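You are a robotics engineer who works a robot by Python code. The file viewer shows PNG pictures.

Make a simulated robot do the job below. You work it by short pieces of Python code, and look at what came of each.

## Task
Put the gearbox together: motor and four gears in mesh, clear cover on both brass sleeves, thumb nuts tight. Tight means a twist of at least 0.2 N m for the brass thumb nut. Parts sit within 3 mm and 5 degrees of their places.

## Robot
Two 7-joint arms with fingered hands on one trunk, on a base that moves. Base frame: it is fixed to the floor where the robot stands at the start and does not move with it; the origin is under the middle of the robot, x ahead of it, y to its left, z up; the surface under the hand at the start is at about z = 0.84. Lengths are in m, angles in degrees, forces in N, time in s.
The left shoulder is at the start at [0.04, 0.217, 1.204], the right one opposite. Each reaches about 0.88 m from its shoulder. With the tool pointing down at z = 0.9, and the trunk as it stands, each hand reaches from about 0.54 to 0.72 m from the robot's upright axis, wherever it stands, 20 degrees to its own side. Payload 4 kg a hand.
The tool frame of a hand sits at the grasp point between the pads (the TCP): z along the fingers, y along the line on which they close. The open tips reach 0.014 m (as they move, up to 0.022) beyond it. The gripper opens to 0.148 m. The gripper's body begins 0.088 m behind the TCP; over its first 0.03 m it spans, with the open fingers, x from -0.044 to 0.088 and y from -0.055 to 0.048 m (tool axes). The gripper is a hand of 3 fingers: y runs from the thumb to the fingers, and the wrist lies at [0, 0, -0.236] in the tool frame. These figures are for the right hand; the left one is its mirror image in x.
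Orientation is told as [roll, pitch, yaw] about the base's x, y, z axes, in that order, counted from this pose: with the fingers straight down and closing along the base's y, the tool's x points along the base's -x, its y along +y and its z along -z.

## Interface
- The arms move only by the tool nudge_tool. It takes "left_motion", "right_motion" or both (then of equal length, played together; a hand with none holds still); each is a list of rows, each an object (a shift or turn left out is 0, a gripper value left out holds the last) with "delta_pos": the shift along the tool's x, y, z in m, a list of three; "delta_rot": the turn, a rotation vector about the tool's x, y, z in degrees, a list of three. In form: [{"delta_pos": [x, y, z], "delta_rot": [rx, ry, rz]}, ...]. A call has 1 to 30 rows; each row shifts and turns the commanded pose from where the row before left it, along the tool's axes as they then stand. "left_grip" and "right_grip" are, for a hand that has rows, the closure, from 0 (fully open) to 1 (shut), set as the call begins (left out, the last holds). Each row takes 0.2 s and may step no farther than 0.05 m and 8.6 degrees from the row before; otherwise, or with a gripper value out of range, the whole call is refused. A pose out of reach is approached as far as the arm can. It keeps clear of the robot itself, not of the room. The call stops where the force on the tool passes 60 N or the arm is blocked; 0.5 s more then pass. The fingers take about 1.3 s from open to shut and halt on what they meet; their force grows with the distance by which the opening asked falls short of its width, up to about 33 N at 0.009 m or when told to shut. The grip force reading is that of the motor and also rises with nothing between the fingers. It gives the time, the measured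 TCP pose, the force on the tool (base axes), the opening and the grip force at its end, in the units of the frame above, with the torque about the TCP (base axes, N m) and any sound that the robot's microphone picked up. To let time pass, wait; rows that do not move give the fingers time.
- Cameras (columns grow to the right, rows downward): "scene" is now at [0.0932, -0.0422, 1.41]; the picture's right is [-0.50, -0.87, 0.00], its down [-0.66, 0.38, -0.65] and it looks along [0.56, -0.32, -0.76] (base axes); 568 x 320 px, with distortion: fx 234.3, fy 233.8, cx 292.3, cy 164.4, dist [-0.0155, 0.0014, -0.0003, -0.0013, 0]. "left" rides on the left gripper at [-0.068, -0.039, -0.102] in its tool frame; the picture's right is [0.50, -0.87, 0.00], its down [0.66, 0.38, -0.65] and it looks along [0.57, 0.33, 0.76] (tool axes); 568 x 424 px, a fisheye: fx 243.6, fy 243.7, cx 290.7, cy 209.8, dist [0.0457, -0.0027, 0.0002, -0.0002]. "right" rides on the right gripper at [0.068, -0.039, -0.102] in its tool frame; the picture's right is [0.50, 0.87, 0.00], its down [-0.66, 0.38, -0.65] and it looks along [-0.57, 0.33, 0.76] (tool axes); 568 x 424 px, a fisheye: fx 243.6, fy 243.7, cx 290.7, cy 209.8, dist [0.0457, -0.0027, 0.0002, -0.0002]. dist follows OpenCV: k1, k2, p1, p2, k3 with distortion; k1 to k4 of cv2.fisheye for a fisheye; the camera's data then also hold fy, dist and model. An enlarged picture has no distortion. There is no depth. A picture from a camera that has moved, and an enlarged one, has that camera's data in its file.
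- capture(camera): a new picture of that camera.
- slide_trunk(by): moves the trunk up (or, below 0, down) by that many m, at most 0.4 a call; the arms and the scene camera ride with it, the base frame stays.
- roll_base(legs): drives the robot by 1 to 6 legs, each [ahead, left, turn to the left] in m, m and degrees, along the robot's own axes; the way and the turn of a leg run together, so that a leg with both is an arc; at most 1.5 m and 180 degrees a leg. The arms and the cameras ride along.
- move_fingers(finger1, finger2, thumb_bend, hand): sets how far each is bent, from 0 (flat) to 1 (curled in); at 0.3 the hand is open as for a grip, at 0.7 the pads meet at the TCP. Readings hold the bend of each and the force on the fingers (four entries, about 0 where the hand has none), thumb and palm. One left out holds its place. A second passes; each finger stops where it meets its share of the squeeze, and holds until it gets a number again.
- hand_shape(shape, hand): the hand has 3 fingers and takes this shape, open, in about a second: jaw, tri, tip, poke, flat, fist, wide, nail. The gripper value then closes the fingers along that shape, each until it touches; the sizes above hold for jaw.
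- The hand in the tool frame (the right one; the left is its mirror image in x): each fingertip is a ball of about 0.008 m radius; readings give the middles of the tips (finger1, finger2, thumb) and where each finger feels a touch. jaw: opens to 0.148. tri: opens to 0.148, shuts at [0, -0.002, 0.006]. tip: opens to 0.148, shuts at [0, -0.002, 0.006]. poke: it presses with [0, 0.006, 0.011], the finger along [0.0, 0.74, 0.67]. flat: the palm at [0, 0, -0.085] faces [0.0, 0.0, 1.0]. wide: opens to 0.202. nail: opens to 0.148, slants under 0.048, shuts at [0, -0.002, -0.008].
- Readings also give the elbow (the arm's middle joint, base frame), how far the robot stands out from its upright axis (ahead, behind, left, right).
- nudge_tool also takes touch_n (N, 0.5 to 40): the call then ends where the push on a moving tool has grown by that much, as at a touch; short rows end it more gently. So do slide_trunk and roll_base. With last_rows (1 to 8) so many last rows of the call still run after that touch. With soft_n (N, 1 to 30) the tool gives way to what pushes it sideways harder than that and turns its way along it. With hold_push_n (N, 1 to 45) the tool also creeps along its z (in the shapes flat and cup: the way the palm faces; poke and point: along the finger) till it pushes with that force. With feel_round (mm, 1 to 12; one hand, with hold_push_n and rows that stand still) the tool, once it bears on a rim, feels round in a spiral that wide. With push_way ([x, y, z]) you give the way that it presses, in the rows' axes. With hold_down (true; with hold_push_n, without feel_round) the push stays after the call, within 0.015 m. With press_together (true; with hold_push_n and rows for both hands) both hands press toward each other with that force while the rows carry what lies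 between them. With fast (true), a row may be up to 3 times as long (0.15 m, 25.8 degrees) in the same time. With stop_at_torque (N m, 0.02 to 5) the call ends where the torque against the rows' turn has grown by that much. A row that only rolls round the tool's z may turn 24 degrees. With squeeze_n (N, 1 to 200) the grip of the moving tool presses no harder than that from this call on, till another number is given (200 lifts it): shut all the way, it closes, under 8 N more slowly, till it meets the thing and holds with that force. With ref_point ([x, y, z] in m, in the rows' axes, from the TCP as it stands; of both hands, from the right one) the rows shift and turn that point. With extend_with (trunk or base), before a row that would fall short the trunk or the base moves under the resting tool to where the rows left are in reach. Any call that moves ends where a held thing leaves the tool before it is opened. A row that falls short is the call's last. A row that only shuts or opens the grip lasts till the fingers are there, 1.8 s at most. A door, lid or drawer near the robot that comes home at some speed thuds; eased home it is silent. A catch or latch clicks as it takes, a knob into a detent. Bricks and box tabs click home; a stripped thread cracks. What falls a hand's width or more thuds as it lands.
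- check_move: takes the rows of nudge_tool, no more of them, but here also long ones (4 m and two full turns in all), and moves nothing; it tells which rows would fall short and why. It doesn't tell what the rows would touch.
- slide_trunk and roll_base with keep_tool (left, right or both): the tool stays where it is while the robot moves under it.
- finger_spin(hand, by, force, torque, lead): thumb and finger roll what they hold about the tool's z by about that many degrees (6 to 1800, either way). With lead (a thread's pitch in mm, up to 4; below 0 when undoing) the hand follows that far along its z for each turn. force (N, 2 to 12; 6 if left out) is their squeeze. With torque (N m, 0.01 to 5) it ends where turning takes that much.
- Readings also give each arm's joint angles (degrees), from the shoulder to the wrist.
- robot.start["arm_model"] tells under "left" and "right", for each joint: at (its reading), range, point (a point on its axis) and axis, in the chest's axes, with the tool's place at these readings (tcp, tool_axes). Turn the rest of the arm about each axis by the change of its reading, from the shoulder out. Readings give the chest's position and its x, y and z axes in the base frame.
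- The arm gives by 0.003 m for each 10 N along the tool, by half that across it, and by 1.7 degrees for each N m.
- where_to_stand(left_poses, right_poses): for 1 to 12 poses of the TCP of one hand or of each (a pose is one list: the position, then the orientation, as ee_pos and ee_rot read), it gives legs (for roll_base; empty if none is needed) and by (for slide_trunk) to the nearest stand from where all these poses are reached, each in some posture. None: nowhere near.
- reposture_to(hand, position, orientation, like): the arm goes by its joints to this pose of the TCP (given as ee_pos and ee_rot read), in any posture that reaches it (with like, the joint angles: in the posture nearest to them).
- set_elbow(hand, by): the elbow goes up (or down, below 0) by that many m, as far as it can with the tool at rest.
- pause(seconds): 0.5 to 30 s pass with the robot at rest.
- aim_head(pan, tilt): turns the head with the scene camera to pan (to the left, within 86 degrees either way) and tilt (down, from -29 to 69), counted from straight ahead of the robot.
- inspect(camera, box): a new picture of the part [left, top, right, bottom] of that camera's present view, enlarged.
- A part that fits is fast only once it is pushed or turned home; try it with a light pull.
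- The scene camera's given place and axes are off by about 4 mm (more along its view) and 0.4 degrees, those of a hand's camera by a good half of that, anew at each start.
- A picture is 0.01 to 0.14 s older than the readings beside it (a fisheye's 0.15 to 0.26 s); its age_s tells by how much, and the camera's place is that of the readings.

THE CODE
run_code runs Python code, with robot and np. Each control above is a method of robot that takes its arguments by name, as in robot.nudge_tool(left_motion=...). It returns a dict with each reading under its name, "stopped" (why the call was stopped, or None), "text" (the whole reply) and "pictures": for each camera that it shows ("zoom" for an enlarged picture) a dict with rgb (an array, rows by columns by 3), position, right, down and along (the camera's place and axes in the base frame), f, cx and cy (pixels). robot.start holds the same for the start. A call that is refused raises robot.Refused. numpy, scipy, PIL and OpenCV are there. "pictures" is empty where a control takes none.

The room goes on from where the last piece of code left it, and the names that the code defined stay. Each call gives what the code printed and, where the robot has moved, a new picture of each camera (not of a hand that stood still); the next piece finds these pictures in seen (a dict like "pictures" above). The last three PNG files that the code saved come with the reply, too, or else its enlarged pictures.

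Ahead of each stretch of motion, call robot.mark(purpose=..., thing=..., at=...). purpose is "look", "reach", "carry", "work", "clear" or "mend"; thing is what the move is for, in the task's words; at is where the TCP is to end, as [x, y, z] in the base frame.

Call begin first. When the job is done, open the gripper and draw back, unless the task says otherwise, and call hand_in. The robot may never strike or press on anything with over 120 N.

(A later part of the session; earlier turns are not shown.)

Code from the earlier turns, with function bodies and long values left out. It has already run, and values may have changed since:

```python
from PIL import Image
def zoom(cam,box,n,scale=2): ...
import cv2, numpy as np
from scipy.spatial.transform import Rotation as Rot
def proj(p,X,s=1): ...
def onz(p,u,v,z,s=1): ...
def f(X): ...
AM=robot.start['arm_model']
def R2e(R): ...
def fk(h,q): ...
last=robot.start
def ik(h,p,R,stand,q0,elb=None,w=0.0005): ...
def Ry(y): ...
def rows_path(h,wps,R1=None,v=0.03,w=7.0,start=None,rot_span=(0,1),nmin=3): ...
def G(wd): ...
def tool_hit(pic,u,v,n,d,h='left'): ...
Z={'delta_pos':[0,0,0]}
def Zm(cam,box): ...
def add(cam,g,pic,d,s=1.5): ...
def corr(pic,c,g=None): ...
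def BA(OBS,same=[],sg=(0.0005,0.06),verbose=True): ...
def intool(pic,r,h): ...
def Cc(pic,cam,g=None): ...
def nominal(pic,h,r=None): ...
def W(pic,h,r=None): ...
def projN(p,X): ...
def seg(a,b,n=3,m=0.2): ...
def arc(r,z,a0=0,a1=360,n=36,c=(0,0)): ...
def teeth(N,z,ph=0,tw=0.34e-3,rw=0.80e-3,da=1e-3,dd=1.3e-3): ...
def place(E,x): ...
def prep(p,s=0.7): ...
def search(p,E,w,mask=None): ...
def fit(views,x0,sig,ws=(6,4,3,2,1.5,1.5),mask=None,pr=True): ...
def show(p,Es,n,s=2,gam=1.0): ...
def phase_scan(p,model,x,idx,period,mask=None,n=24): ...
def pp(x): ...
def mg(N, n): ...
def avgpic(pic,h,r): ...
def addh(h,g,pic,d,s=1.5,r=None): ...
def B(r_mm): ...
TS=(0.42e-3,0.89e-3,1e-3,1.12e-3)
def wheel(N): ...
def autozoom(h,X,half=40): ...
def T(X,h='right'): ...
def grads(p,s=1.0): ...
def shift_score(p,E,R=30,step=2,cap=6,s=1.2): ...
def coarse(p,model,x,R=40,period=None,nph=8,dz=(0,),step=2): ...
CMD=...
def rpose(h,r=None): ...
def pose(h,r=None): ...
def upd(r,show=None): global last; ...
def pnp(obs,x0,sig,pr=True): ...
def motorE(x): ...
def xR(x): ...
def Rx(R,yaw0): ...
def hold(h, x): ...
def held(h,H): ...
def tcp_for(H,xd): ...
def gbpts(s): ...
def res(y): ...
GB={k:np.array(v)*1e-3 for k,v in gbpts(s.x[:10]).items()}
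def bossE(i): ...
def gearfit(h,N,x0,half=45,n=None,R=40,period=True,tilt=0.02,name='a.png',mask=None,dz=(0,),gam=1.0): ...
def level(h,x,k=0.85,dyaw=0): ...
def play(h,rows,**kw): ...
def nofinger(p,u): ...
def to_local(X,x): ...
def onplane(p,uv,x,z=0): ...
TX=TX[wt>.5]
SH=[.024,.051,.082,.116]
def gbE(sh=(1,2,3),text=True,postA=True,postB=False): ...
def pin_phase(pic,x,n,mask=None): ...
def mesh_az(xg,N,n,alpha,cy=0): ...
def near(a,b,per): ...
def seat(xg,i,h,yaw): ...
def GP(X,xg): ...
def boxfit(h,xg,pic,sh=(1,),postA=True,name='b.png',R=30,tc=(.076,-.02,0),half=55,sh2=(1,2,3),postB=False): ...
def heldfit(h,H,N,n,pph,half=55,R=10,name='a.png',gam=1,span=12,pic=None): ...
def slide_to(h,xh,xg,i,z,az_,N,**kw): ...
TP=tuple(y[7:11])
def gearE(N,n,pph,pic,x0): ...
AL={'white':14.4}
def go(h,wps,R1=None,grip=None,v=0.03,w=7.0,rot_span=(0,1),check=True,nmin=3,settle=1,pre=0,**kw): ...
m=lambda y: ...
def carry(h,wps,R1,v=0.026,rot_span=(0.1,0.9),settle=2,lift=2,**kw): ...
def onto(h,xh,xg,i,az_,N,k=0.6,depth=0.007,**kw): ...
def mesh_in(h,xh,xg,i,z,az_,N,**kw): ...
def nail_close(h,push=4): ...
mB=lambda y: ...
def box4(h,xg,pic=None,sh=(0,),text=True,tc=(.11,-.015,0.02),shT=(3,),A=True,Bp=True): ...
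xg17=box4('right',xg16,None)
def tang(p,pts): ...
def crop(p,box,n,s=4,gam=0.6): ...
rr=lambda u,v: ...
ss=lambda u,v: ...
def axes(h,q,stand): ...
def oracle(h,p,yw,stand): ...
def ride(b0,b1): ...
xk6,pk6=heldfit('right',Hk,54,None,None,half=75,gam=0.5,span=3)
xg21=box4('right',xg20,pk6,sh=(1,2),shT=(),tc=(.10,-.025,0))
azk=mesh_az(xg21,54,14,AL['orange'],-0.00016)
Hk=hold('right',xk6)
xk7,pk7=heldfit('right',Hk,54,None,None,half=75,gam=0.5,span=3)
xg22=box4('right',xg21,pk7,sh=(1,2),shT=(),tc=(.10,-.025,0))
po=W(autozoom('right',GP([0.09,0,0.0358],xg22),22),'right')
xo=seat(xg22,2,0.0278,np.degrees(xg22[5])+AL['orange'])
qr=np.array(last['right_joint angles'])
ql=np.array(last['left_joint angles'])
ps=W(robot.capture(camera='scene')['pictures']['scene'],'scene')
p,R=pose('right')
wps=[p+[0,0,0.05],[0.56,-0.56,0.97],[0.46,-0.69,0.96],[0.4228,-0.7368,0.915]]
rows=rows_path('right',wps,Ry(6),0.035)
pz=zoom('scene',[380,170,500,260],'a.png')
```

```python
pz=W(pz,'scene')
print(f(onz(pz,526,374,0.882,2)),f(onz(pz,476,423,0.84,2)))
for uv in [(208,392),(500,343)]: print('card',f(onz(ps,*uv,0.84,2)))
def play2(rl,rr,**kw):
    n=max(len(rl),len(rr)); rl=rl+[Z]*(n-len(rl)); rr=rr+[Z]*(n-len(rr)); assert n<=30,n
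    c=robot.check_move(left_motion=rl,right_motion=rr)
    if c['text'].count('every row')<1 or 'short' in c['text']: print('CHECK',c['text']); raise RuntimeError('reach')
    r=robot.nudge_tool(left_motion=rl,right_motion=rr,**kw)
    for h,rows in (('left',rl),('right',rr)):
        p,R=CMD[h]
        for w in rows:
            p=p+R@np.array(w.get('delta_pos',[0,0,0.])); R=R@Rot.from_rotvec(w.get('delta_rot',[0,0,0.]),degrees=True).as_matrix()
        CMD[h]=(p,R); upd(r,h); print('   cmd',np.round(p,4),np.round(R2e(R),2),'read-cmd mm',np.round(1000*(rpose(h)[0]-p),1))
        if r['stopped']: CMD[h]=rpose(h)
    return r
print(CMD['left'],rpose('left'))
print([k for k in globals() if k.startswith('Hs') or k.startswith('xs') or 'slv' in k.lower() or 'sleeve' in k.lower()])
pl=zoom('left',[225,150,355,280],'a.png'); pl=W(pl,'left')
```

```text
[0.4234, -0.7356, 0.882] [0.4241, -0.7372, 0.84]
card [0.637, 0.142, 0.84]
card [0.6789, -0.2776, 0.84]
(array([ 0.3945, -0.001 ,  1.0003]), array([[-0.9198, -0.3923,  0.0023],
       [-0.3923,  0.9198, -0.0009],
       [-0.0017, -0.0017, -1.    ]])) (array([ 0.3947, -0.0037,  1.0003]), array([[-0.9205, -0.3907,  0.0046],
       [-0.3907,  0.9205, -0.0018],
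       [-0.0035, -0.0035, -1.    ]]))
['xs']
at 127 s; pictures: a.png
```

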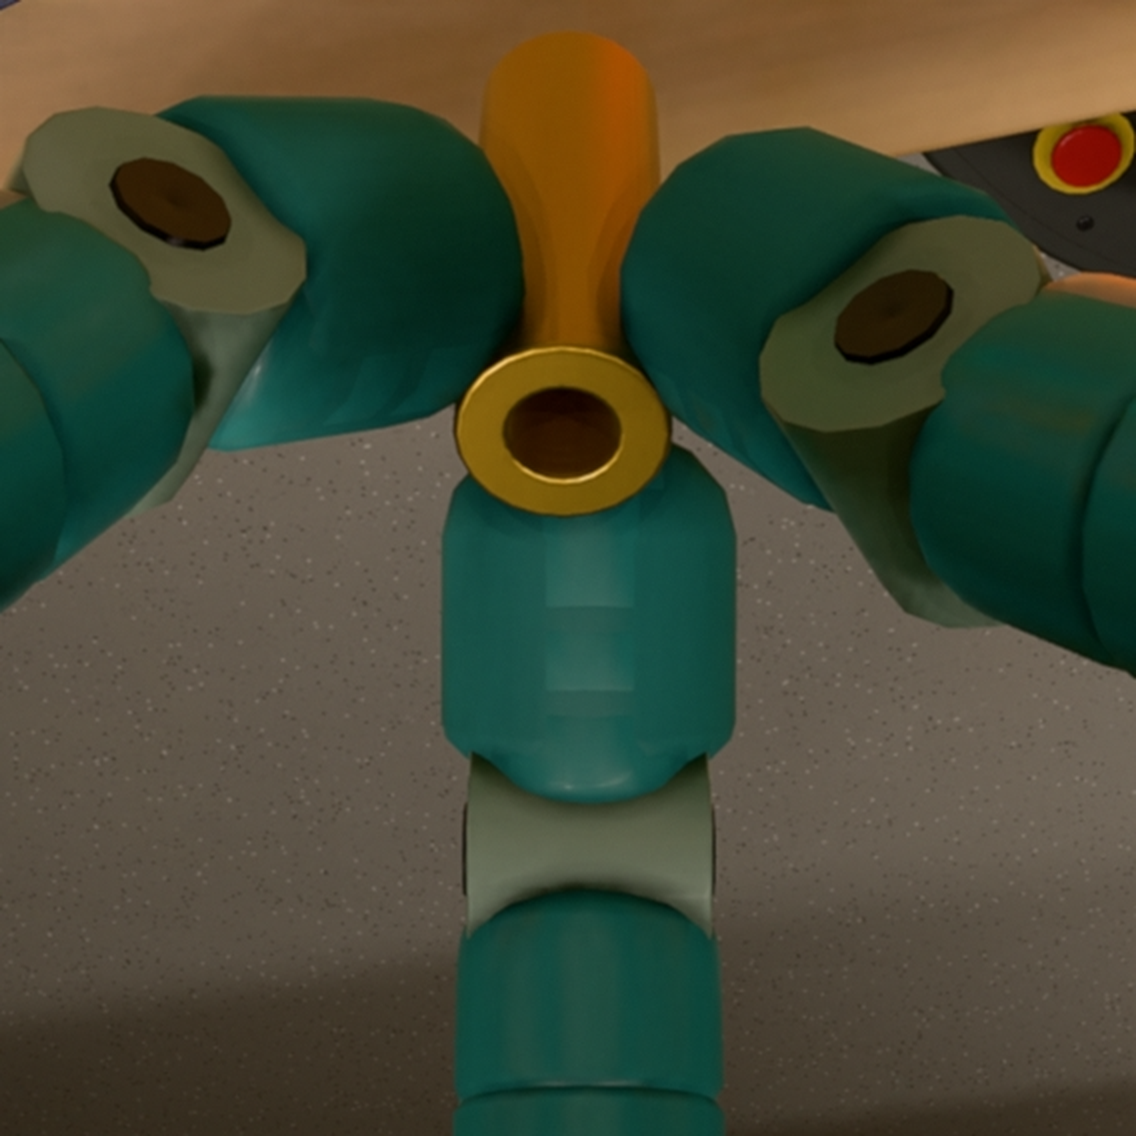

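```python
p,R=pose('right')
robot.mark(purpose='clear',thing='black gear',at=(p+[0,0,0.05]).tolist())
r=go('right',[p+[0,0,0.05]],grip=G(0.023),pre=1,v=0.015)
xk8,pk8=gearfit('right',54,xk7,half=60,mask=nofinger,gam=0.5,R=20)
xg23=box4('right',xg22,pk8,sh=(3,),shT=(),tc=(.10,-.025,0))
print(to_local(xk8[:3],xg23)*1000)
```

```text
right t 129.4 stop: None | pos [0.6121, -0.459, 0.9437] rot [-0.6, -0.4, 39.9] F [-0.4, -0.5, -0.8] M [0.03, -0.01, -0.02] w 0.0233 gf 0.1
   tips [[0.0155, 0.01, -0.0081], [-0.0174, 0.0103, -0.0079], [0.0001, -0.019, -0.0076]] ff [0.0, 0.0, 0.1, 0.1, 0.0, 0.1] q [72.5, 59.6, -71.5, 119.0, -137.9, 119.8, 89.8]
    ["right joints allow a turn about the tool's z of: [100.0, -280.0]"]
   cmd [ 0.6113 -0.4568  0.9475] [-0.49 -0.26 39.9 ] read-cmd mm [ 0.8 -2.2 -3.8]
  n 228 of 324 med|e| px 0.23 inl 0.87 sd [0.02 0.04 0.09 1.53 1.67 0.51]
('xyz', [610.8, -456.91, 901.07], 'tilt', [-0.13, 0.31], 'yaw', 1.68)
  n 183 of 294 med|e| px 0.32 inl 0.81 sd [0.03 0.06 0.04 0.64 0.52 0.33]
box ('xyz', [598.09, -341.6, 867.67], 'tilt', [0.02, 0.02], 'yaw', -83.81)
[115.9874   0.1938  33.4435]
at 129 s; pictures: scene, right, a.png, b.png
```

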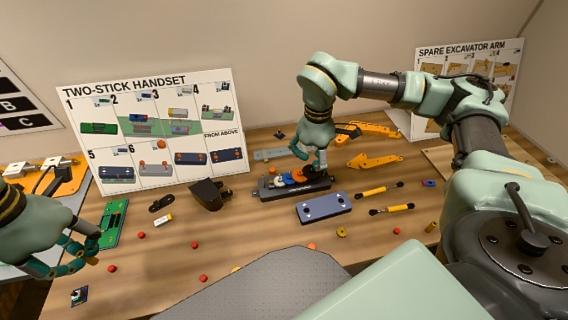

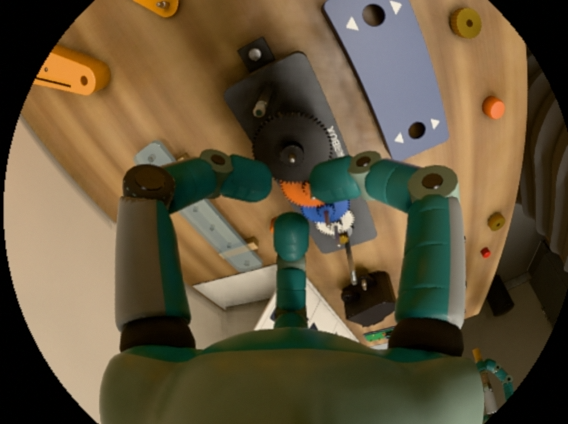

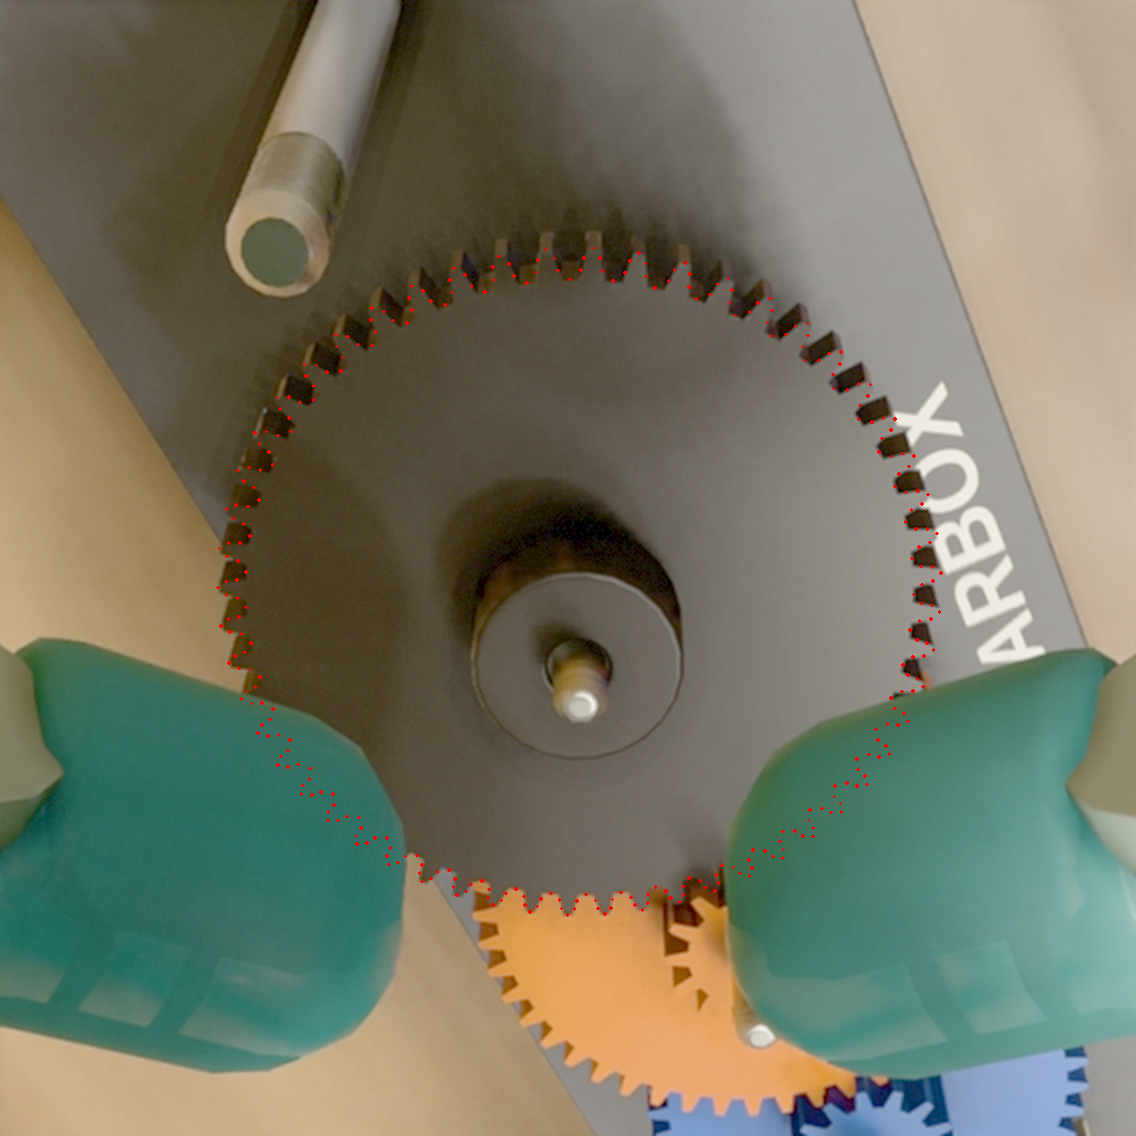

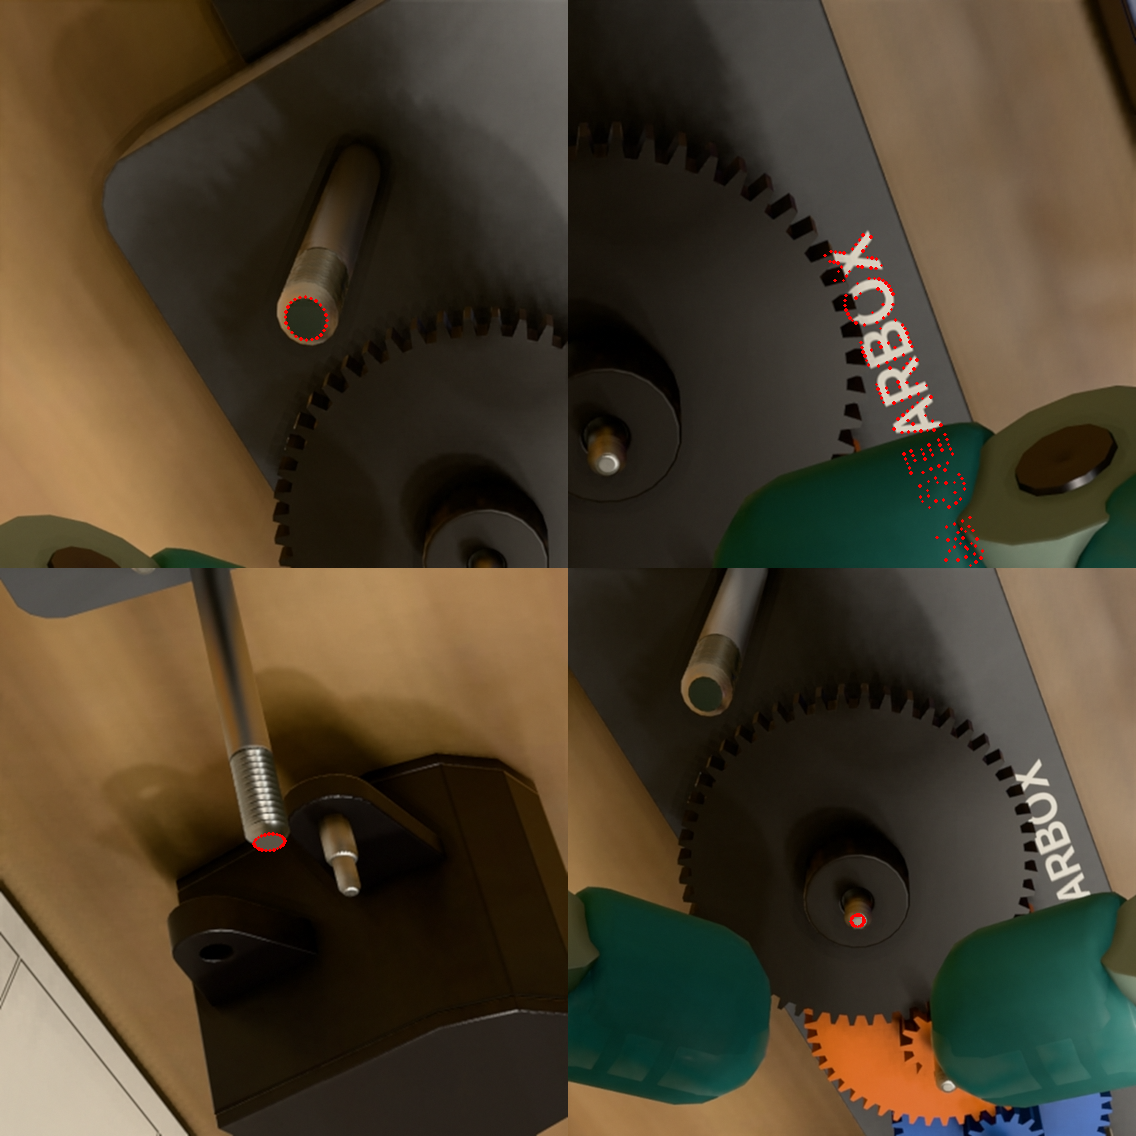

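```python
def cylE(r,z0,z1,pic,x0,n=12):
    """silhouette lines of a cylinder seen from pic"""
    v=to_local(pic['position'],x0); a0=np.arctan2(v[1],v[0]); da=np.arccos(min(1,r/np.hypot(v[0],v[1]))); E=[]
    for s in (1,-1):
        a=a0+s*da; e=np.array([r*np.cos(a),r*np.sin(a),0]); E.append(seg(e+[0,0,z0],e+[0,0,z1],n,0.05))
    return np.vstack(E),np.degrees(a0),np.degrees(da)
def sleeveE(pic,x0,L=None,inner=True,bottom=True):
    S,a0,da=cylE(0.007,-0.002,-0.040,pic,x0); T_=[S,arc(0.0069,0,n=40)]+([arc(0.0038,0,n=30)] if inner else [])
    T_=np.vstack(T_); Bm=arc(0.0069,0,a0-da+8,a0+da-8,24)
    def m(x):
        E=T_ if not bottom else np.vstack([T_,Bm+[0,0,-(L if L else x[6]),0,0,0]])
        return place(E,x)
    return m
p,R=pose('left')
top=onz(pl,562,430,p[2]+0.001,2); print(T(top,'left'))
x0=np.r_[top,0,0,0,0.042]
pl=W(autozoom('left',top-[0,0,0.012],50),'left')
xsl=fit([(pl,sleeveE(pl,x0))],x0,[.002,.002,.003,.05,.05,0,0.00001],ws=(12,8,6,4,3,2,1.5),mask=nofinger); print(pp(xsl),T(xsl[:3],'left'))
show(pl,sleeveE(pl,xsl)(xsl),'a.png')
pq=W(autozoom('scene',top-[0,0,0.02],27),'scene'); show(pq,sleeveE(pq,xsl)(xsl),'b.png')
```

```text
[-2.61  1.43 -1.  ]
  n 75 of 118 med|e| px 0.26 inl 0.89 sd [0.19 0.03 0.25 0.85 1.62 0.   0.01]
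('xyz', [393.71, 1.67, 998.3], 'tilt', [-0.51, 0.39], 'yaw', 0.0, 'rest', [42.0]) [-0.31  2.77  1.99]
at 129 s; pictures: a.png, b.png
```

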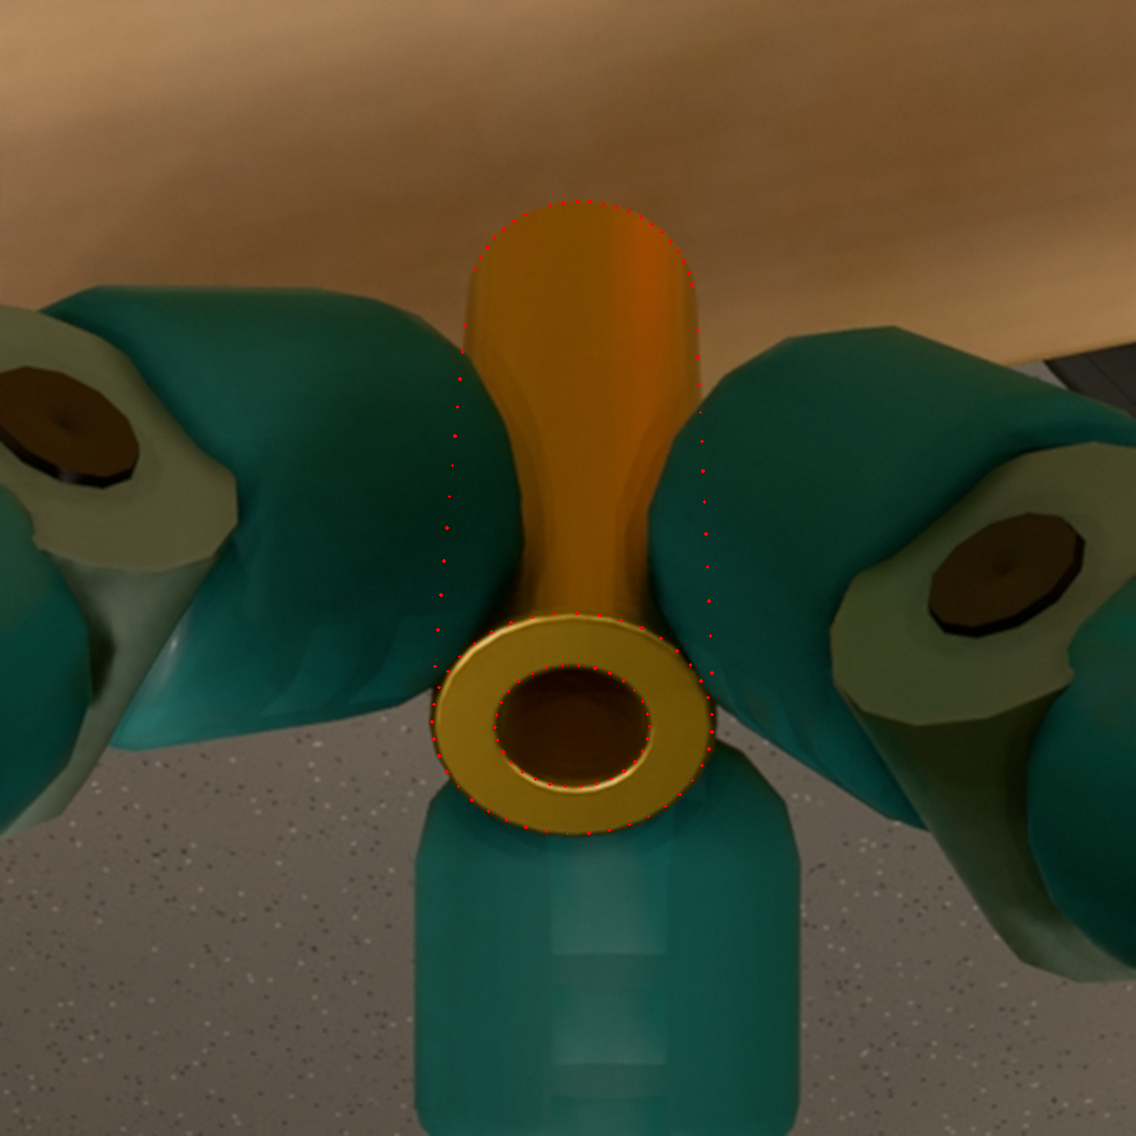

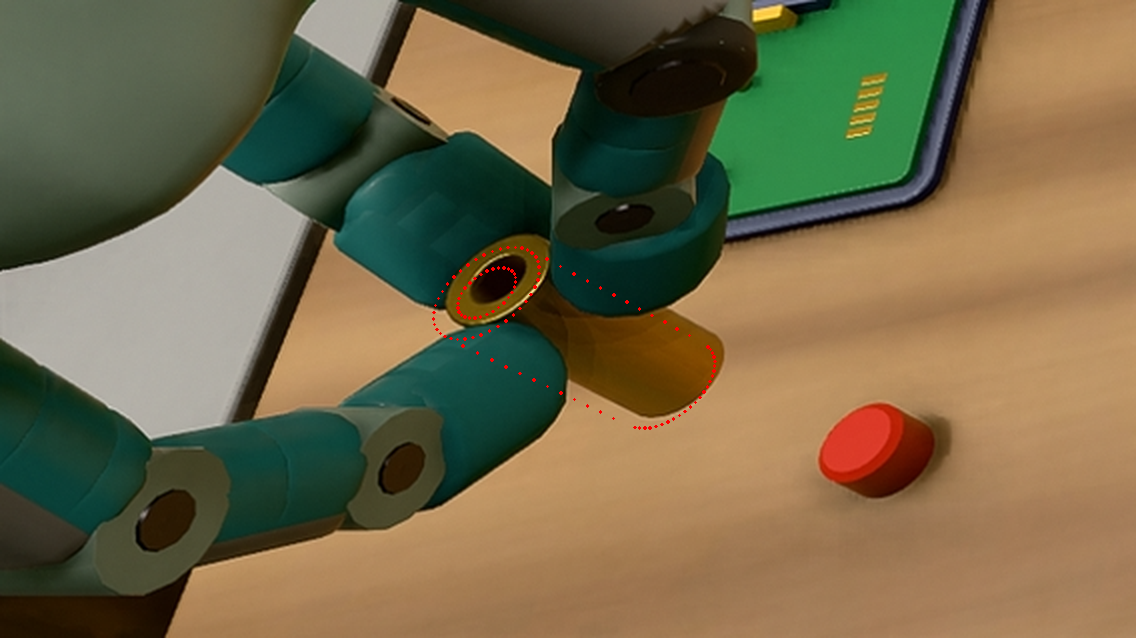

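```python
print(last['left_fingertips'],last.get('left_touch'),last['left_width'])
Hsl=hold('left',xsl[:6])
pA=GP(GB['At'],xg17); print(pA)
yl=-20
xd=np.r_[pA+[0,0,0.042+0.012],0,0,np.radians(yl-23.1)]
ptl,Rtl=tcp_for(Hsl,xd); print(ptl,R2e(Rtl))
tR=np.array([0.4236,-0.7363,0.882+0.022])
rl=rows_path('left',[[0.45,-0.13,1.0],[0.54,-0.27,0.995],ptl],Rtl,0.03,rot_span=(0,0.8),nmin=18)
rr=rows_path('right',[[0.56,-0.55,0.965],[0.46,-0.69,0.95],tR],Ry(6),0.03,rot_span=(0,0.8),nmin=len(rl))
print(len(rl),len(rr))
robot.mark(purpose='carry',thing='brass sleeve',at=(ptl-[0,0,0.07]).tolist())
r=play2(rl+[Z,Z],rr+[Z,Z])
```

```text
[[-0.0122, 0.0072, 0.0063], [0.0107, 0.0064, 0.0056], [-0.001, -0.011, 0.006]] [[-0.0065, 0.0053, 0.0056], [0.0063, 0.0043, 0.0057], [-0.0005, -0.005, 0.0056]] 0.0088
[ 0.5964 -0.3218  0.9249]
[ 0.5951 -0.3243  0.9809] [  0.2152  -0.6609 -20.0021]
18 18
left t 133.6 stop: None | pos [0.5946, -0.3271, 0.9813] rot [0.0, -0.9, -19.9] F [0.7, 0.2, -0.2] M [0.02, 0.03, -0.03] w 0.0087 gf 5.1
   tips [[-0.0122, 0.0072, 0.0063], [0.0107, 0.0064, 0.0056], [-0.001, -0.011, 0.006]] ff [6.0, 4.7, 0.0, 0.1, 4.8, 0.1] q [97.8, -13.8, -98.5, 69.4, -110.3, 98.8, -81.1]
    ['left_mean force: [-0.06, 0.3, -0.42]', 'left_touch: [[-0.007, 0.0058, 0.0059], [0.006, 0.005, 0.0065], [-0.001, -0.0047, 0.0055]]', "left joints allow a turn about the tool's z of: [90.0, -270.0]", "right joints allow a turn about the tool's z of: [110.0, -360.0]"]
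   cmd [ 0.5951 -0.3243  0.9809] [  0.22  -0.66 -20.  ] read-cmd mm [-0.5 -2.8  0.4]
right t 133.6 stop: None | pos [0.4251, -0.7387, 0.9018] rot [0.0, -0.3, 6.1] F [-0.4, 0.0, 0.4] M [0.0, 0.03, -0.01] w 0.0233 gf 0.1
   tips [[0.0155, 0.01, -0.0081], [-0.0174, 0.0103, -0.0079], [0.0001, -0.019, -0.0076]] ff [0.0, 0.1, 0.0, 0.1, 0.0, 0.0] q [60.8, 119.8, -92.5, 139.1, -122.8, 71.5, 109.6]
    ['right_mean force: [0.08, 0.0, -0.26]', "left joints allow a turn about the tool's z of: [90.0, -270.0]", "right joints allow a turn about the tool's z of: [110.0, -360.0]"]
   cmd [ 0.4236 -0.7363  0.904 ] [0. 0. 6.] read-cmd mm [ 1.5 -2.4 -2.2]
at 134 s; pictures: scene, right, left
```

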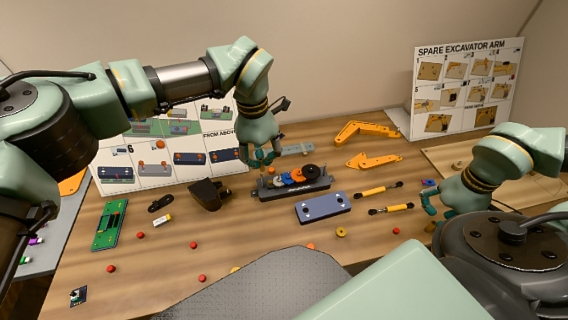

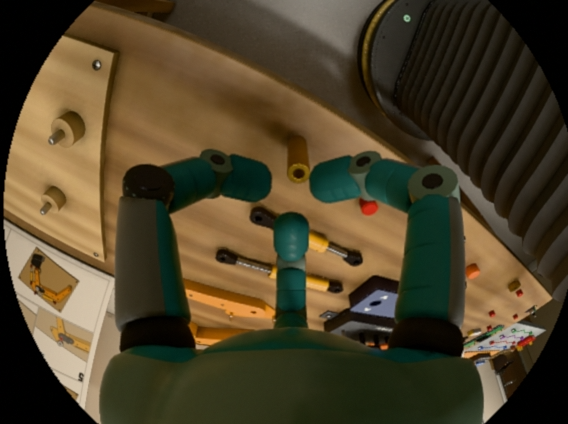

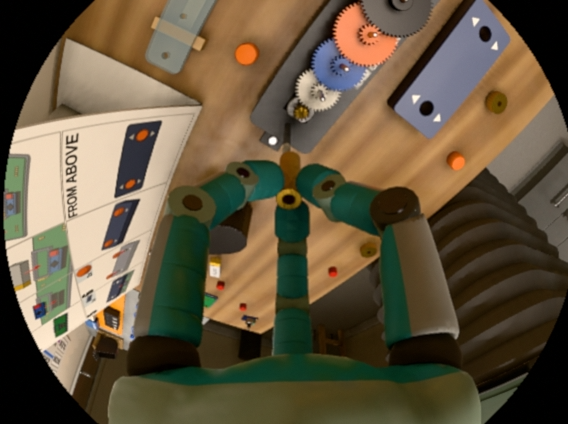

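```python
x0=np.r_[held('left',Hsl),0.042]
pl=W(autozoom('left',x0[:3]-[0,0,0.04],50),'left')
xsl2=fit([(pl,sleeveE(pl,x0))],x0,[.002,.002,.003,.05,.05,0,0.00001],ws=(8,6,4,3,2,1.5),mask=nofinger); print(pp(xsl2),T(xsl2[:3],'left'))
def postE(i,pic,xg,top=True,z0=0.003,z1=0.046):
    X=[GB['At'][0],0.156][i]; xx=np.r_[GP([X,0,0],xg),xg[3:6]]
    S,_,_=cylE(0.003,z0,z1,pic,xx,14); S=S+[X,0,0,0,0,0]
    E=np.vstack([S,arc(0.002,0.0594,n=24,c=(X,0))]) if top else S
    return lambda x: place(E,x)
show(pl,[sleeveE(pl,xsl2)(xsl2),postE(0,pl,xg17)(xg17)],'a.png',gam=0.7)
pq=W(autozoom('scene',pA+[0,0,0.0],27),'scene'); show(pq,[sleeveE(pq,xsl2)(xsl2),postE(0,pq,xg17)(xg17)],'b.png',gam=0.7)
pl2=W(autozoom('left',GP([0.06,0,0.03],xg17),70),'left'); show(pl2,[gbE((0,1,2,3),True,False,True)(xg17)],'c.png',gam=0.7)
```

```text
n 75 of 118 med|e| px 0.24 inl 0.83 sd [0.11 0.13 0.23 1.36 1.26 0.   0.01]
('xyz', [596.7, -321.92, 979.67], 'tilt', [-1.07, -0.41], 'yaw', -43.1, 'rest', [42.0]) [-0.64  2.77  1.24]
at 134 s; pictures: a.png, b.png, c.png
```

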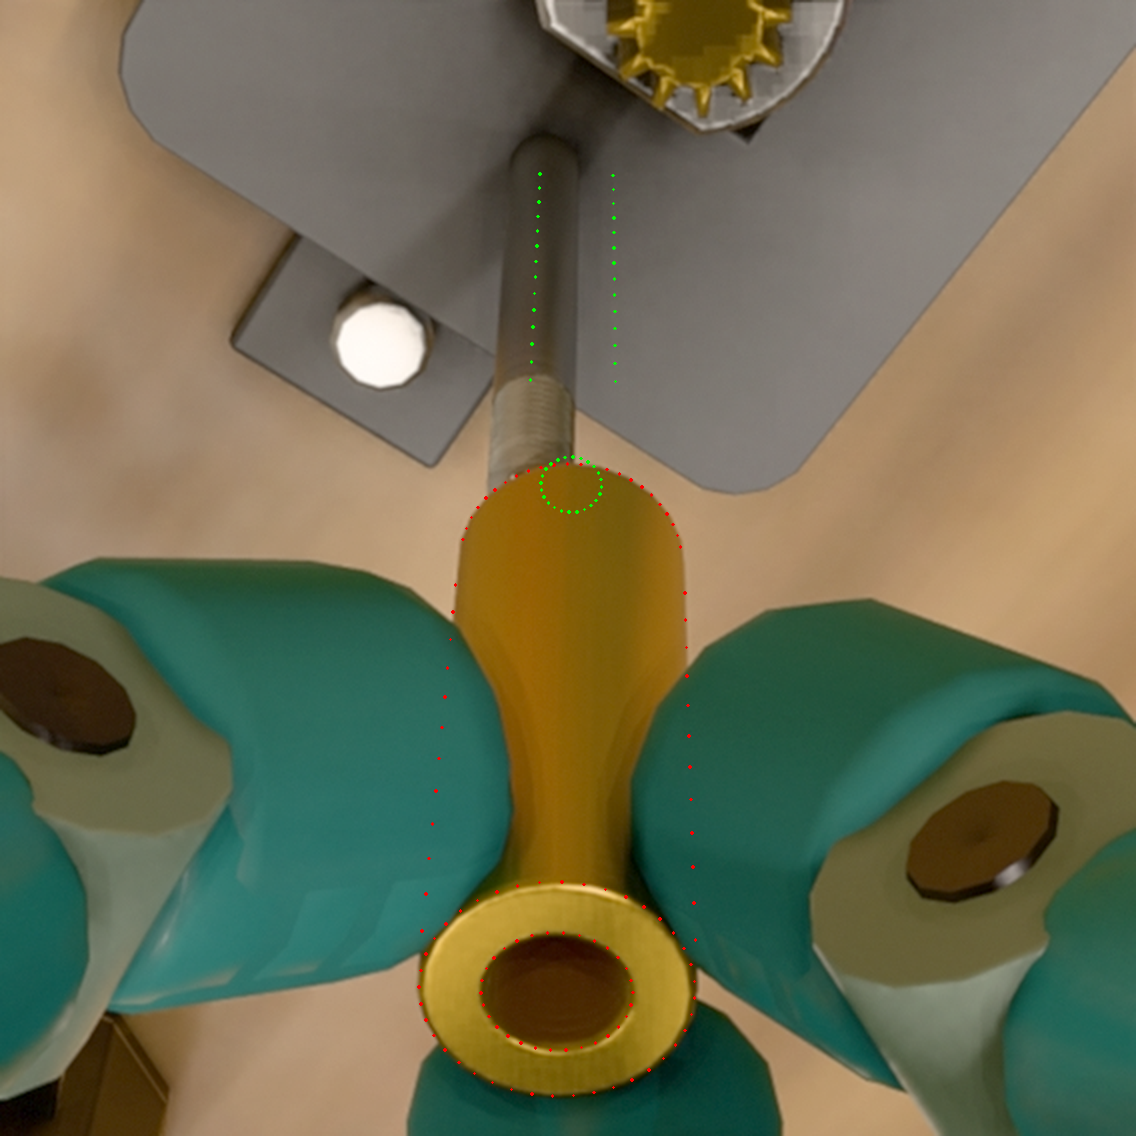

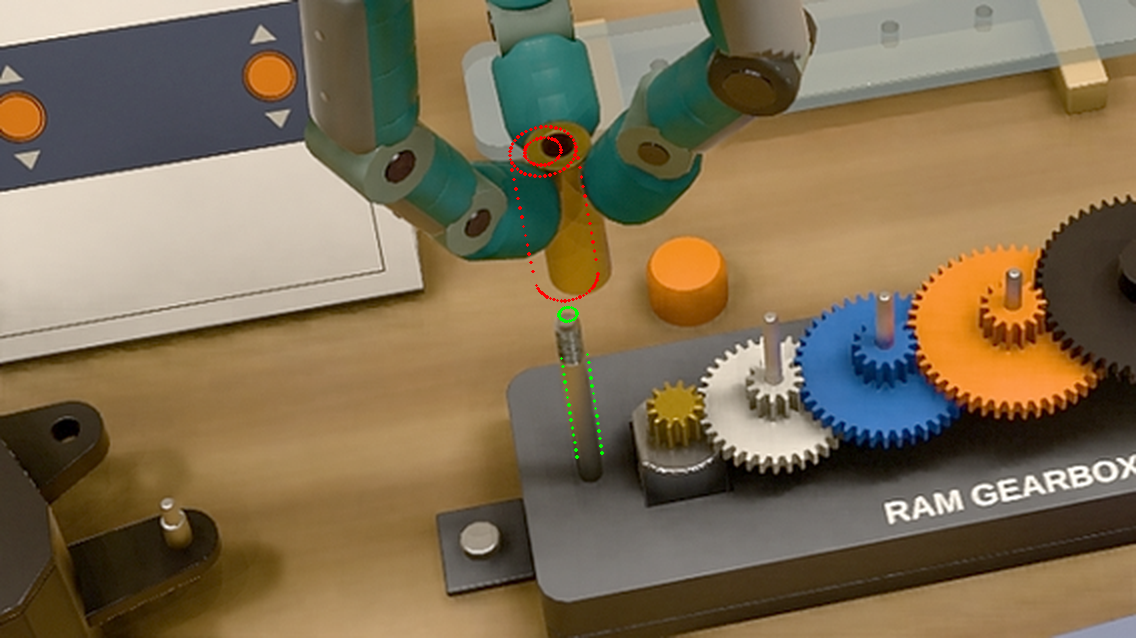

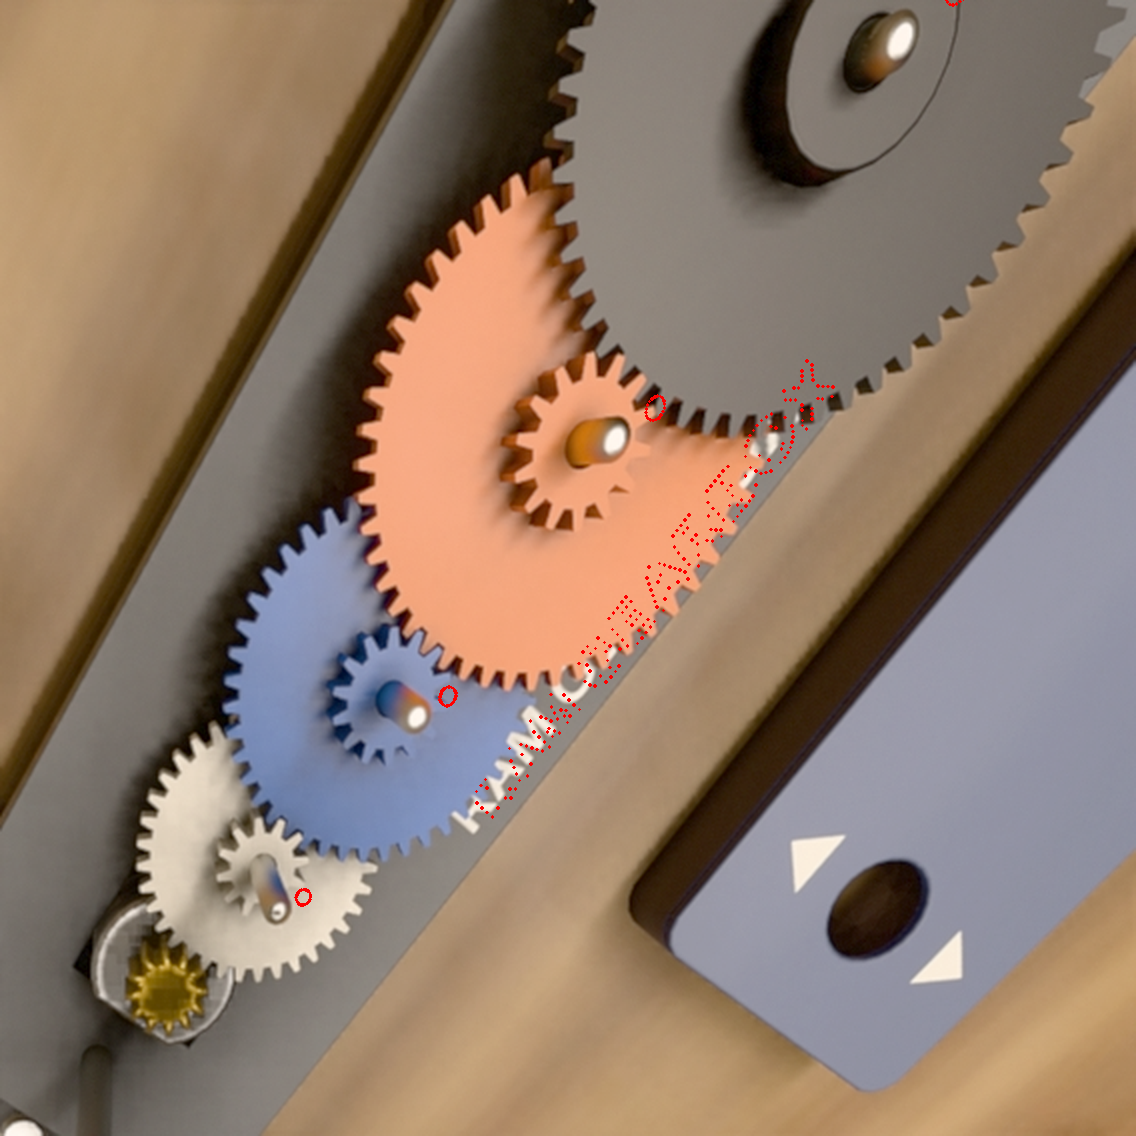

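```python
obs=[(pl2,uv,[SH[i],0,0.0472]) for i,uv in enumerate([(277,910),(416,717),(615,440),(900,40)])]+[(pl,(545,166),[GB['At'][0],0,0])]
x=pnp(obs,xg17,[.004,.004,.003,.004,.004,.006]); print(pp(x))
TXs=TX[TX[:,0]<0.057]
m2=lambda x: np.vstack([gbE((0,1,2,3),False,False)(x),place(TXs,x)])
xx=np.r_[GP([GB['At'][0],0,0],x),x[3:6]]; S,a0,da=cylE(0.003,0.003,0.046,pl,xx,14); EA=np.vstack([S,arc(0.003,0,a0-60,a0+60,12)])+[GB['At'][0],0,0,0,0,0]
mA=lambda x: place(EA,x)
xgL=fit([(pl,mA),(pl2,m2)],x,[.002,.002,.002,.004,.004,.005],ws=(5,4,3,2,1.5)); print(pp(xgL))
print('sleeve bottom in box',to_local(GP([0,0,-0.042],xsl2),xgL)*1000,'top',to_local(xsl2[:3],xgL)*1000)
show(pl,[sleeveE(pl,xsl2)(xsl2),np.vstack([mA(xgL),postE(0,pl,xgL)(xgL)])],'a.png',gam=0.7)
# scene check: shift both into the scene camera
pq2=dict(pq); 
u1=proj(pq,GP(GB['At'],xgL),2); u2=proj(pq,xsl2[:3],2); print('scene pred post top',u1,'sleeve top',u2,'diff',u2-u1)
im=Image.fromarray(pq['rgb']).crop((230,45,350,200)).resize((840,1085),Image.LANCZOS); im.save('b.png')
```

```text
res px(2x) [1.1, 0.4, 0.6, -0.5, -0.7, -0.1, 0.0, 0.0, -0.5, 0.2] sd [0.11 0.07 0.21 2.23 3.29 1.7 ]
('xyz', [599.38, -340.18, 862.42], 'tilt', [0.04, 0.1], 'yaw', -83.91, 'rest', [])
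  n 138 of 150 med|e| px 0.29 inl 0.8 sd [0.04 0.03 0.09 0.99 1.12 0.56]
('xyz', [599.3, -340.09, 862.24], 'tilt', [0.06, 0.06], 'yaw', -83.86, 'rest', [])
sleeve bottom in box [-17.6032  -0.4988  75.4178] top [-18.4642  -0.7544 117.4082]
scene pred post top [552.6101 323.0714] sleeve top [542.9349 151.3318] diff [  -9.6752 -171.7395]
at 134 s; pictures: a.png, b.png
```

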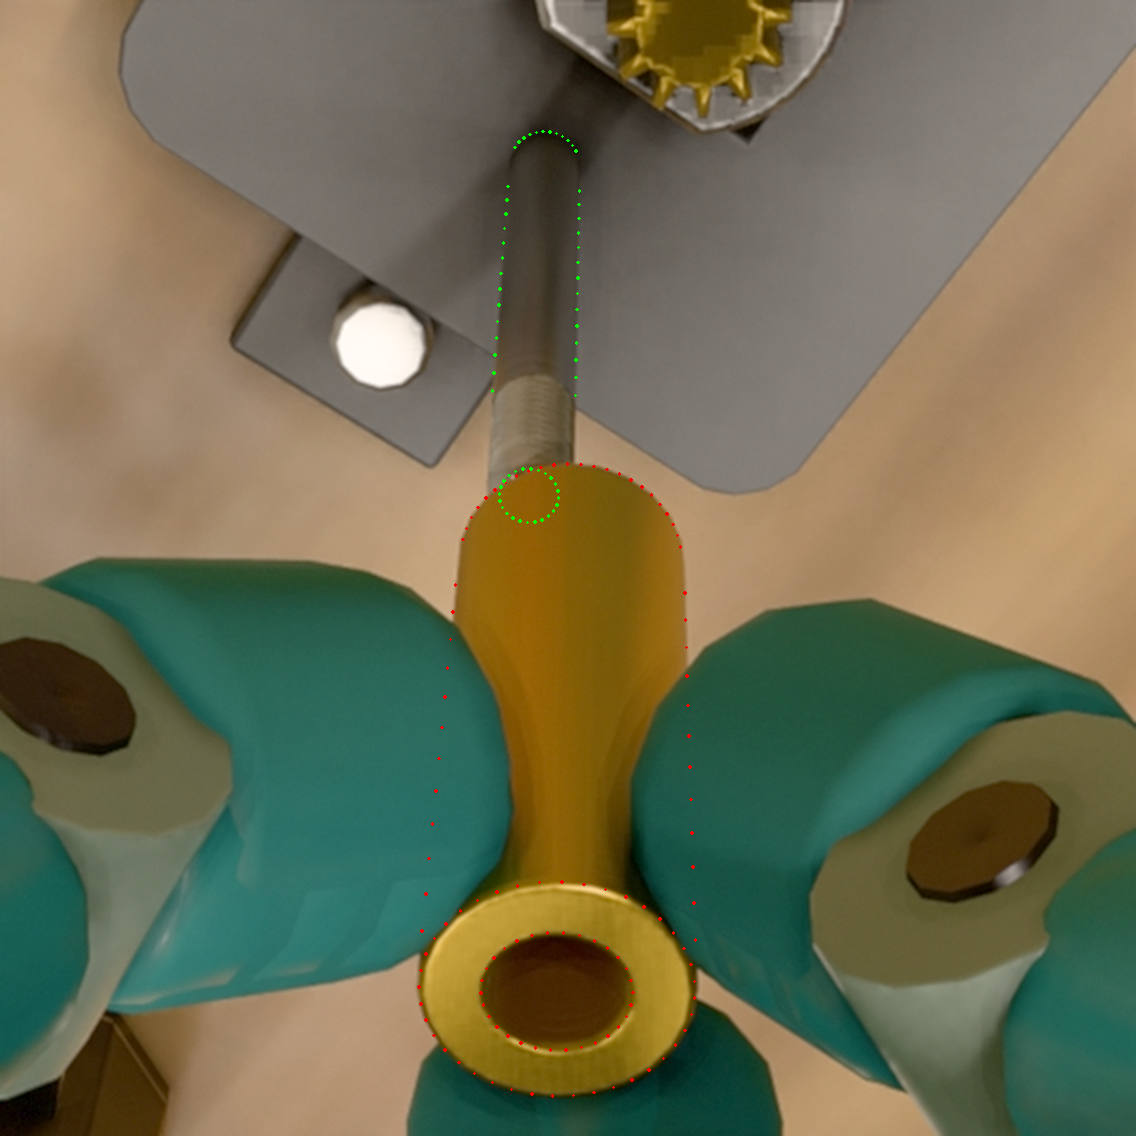

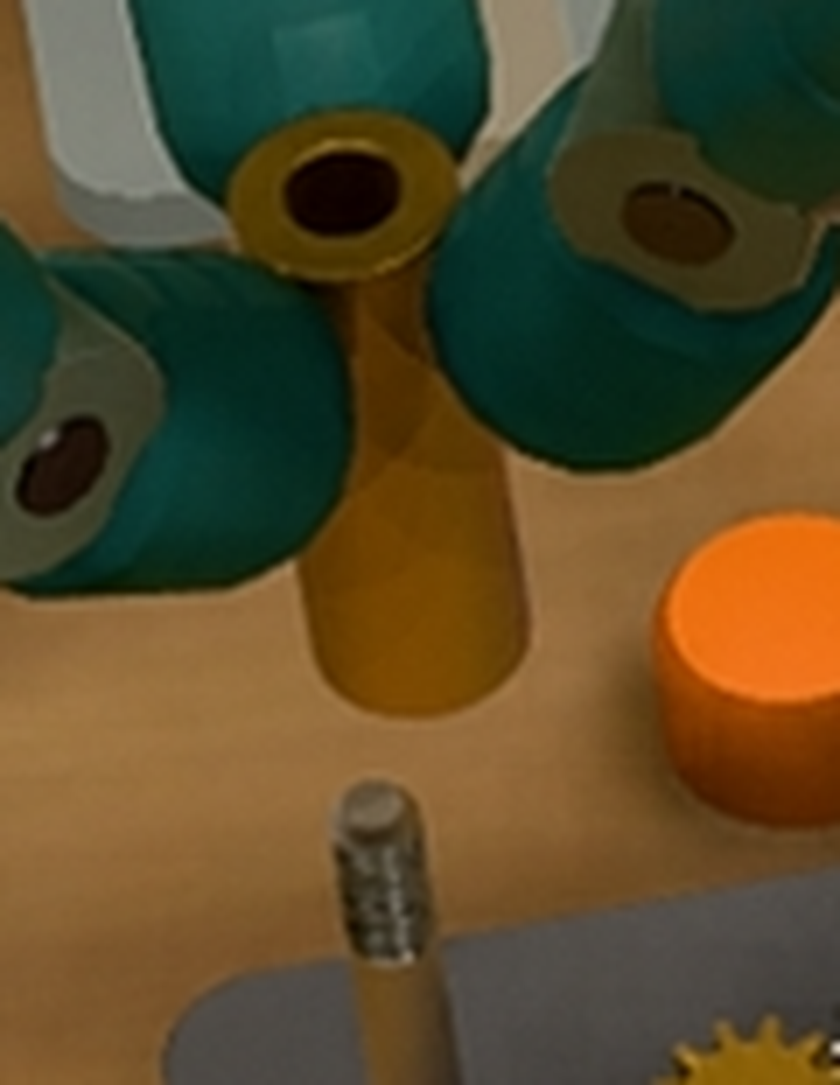

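```python
v=pl['position']-xsl2[:3]; xsl2[:3]+=v/np.linalg.norm(v)*0.00075
Hsl=hold('left',xsl2[:6])
def sl_at(xg,X,zb,yaw): return np.r_[GP([X,0,zb+0.042],xg),xg[3]*.5,xg[4]*.5,yaw]
pt1,Rt=tcp_for(Hsl,sl_at(xgL,GB['At'][0],0.0594+0.005,xsl2[5])); pt2,_=tcp_for(Hsl,sl_at(xgL,GB['At'][0],0.0594-0.012,xsl2[5]))
print(pt1-pose('left')[0],R2e(Rt))
r=go('left',[pt1,pt2],Rt,v=0.003,rot_span=(0,0.35),touch_n=1.5)
x0=np.r_[held('left',Hsl),0.042]
pl=W(autozoom('left',x0[:3]-[0,0,0.04],55),'left')
xsl3=fit([(pl,sleeveE(pl,x0))],x0,[.002,.002,.003,.05,.05,0,0.00001],ws=(8,6,4,3,2,1.5),mask=nofinger); print(pp(xsl3),T(xsl3[:3],'left'))
show(pl,[sleeveE(pl,xsl3)(xsl3),np.vstack([mA(xgL),postE(0,pl,xgL)(xgL)])],'a.png',gam=0.7)
pq=W(autozoom('scene',pA+[0,0,0.0],27),'scene'); show(pq,[],'b.png',gam=0.7)
```

```text
[ 0.      0.0042 -0.0116] [  1.1      0.1324 -20.0064]
left t 137.1 stop: None | pos [0.5966, -0.324, 0.9533] rot [0.9, -0.1, -20.0] F [-0.6, 0.2, -0.3] M [-0.06, 0.02, 0.01] w 0.0088 gf 4.7
   tips [[-0.0122, 0.0072, 0.0063], [0.0108, 0.0075, 0.0065], [-0.001, -0.011, 0.006]] ff [6.3, 5.0, 0.0, 0.1, 4.7, 0.0] q [94.3, -14.4, -99.8, 68.3, -113.0, 98.4, -81.2]
    ['left_touch: [[-0.0069, 0.0049, 0.0064], [0.0056, 0.0047, 0.006], [-0.0009, -0.0048, 0.0067]]', "left joints allow a turn about the tool's z of: [90.0, -270.0]"]
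   cmd [ 0.5952 -0.3201  0.9523] [  1.1    0.13 -20.01] read-cmd mm [ 1.4 -3.9  1. ]
  n 73 of 118 med|e| px 0.2 inl 0.85 sd [0.11 0.14 0.22 1.36 1.22 0.   0.01]
('xyz', [597.04, -317.51, 951.02], 'tilt', [-0.31, 0.84], 'yaw', -43.1, 'rest', [42.0]) [-0.88  3.04  1.31]
at 137 s; pictures: scene, left, a.png, b.png
```

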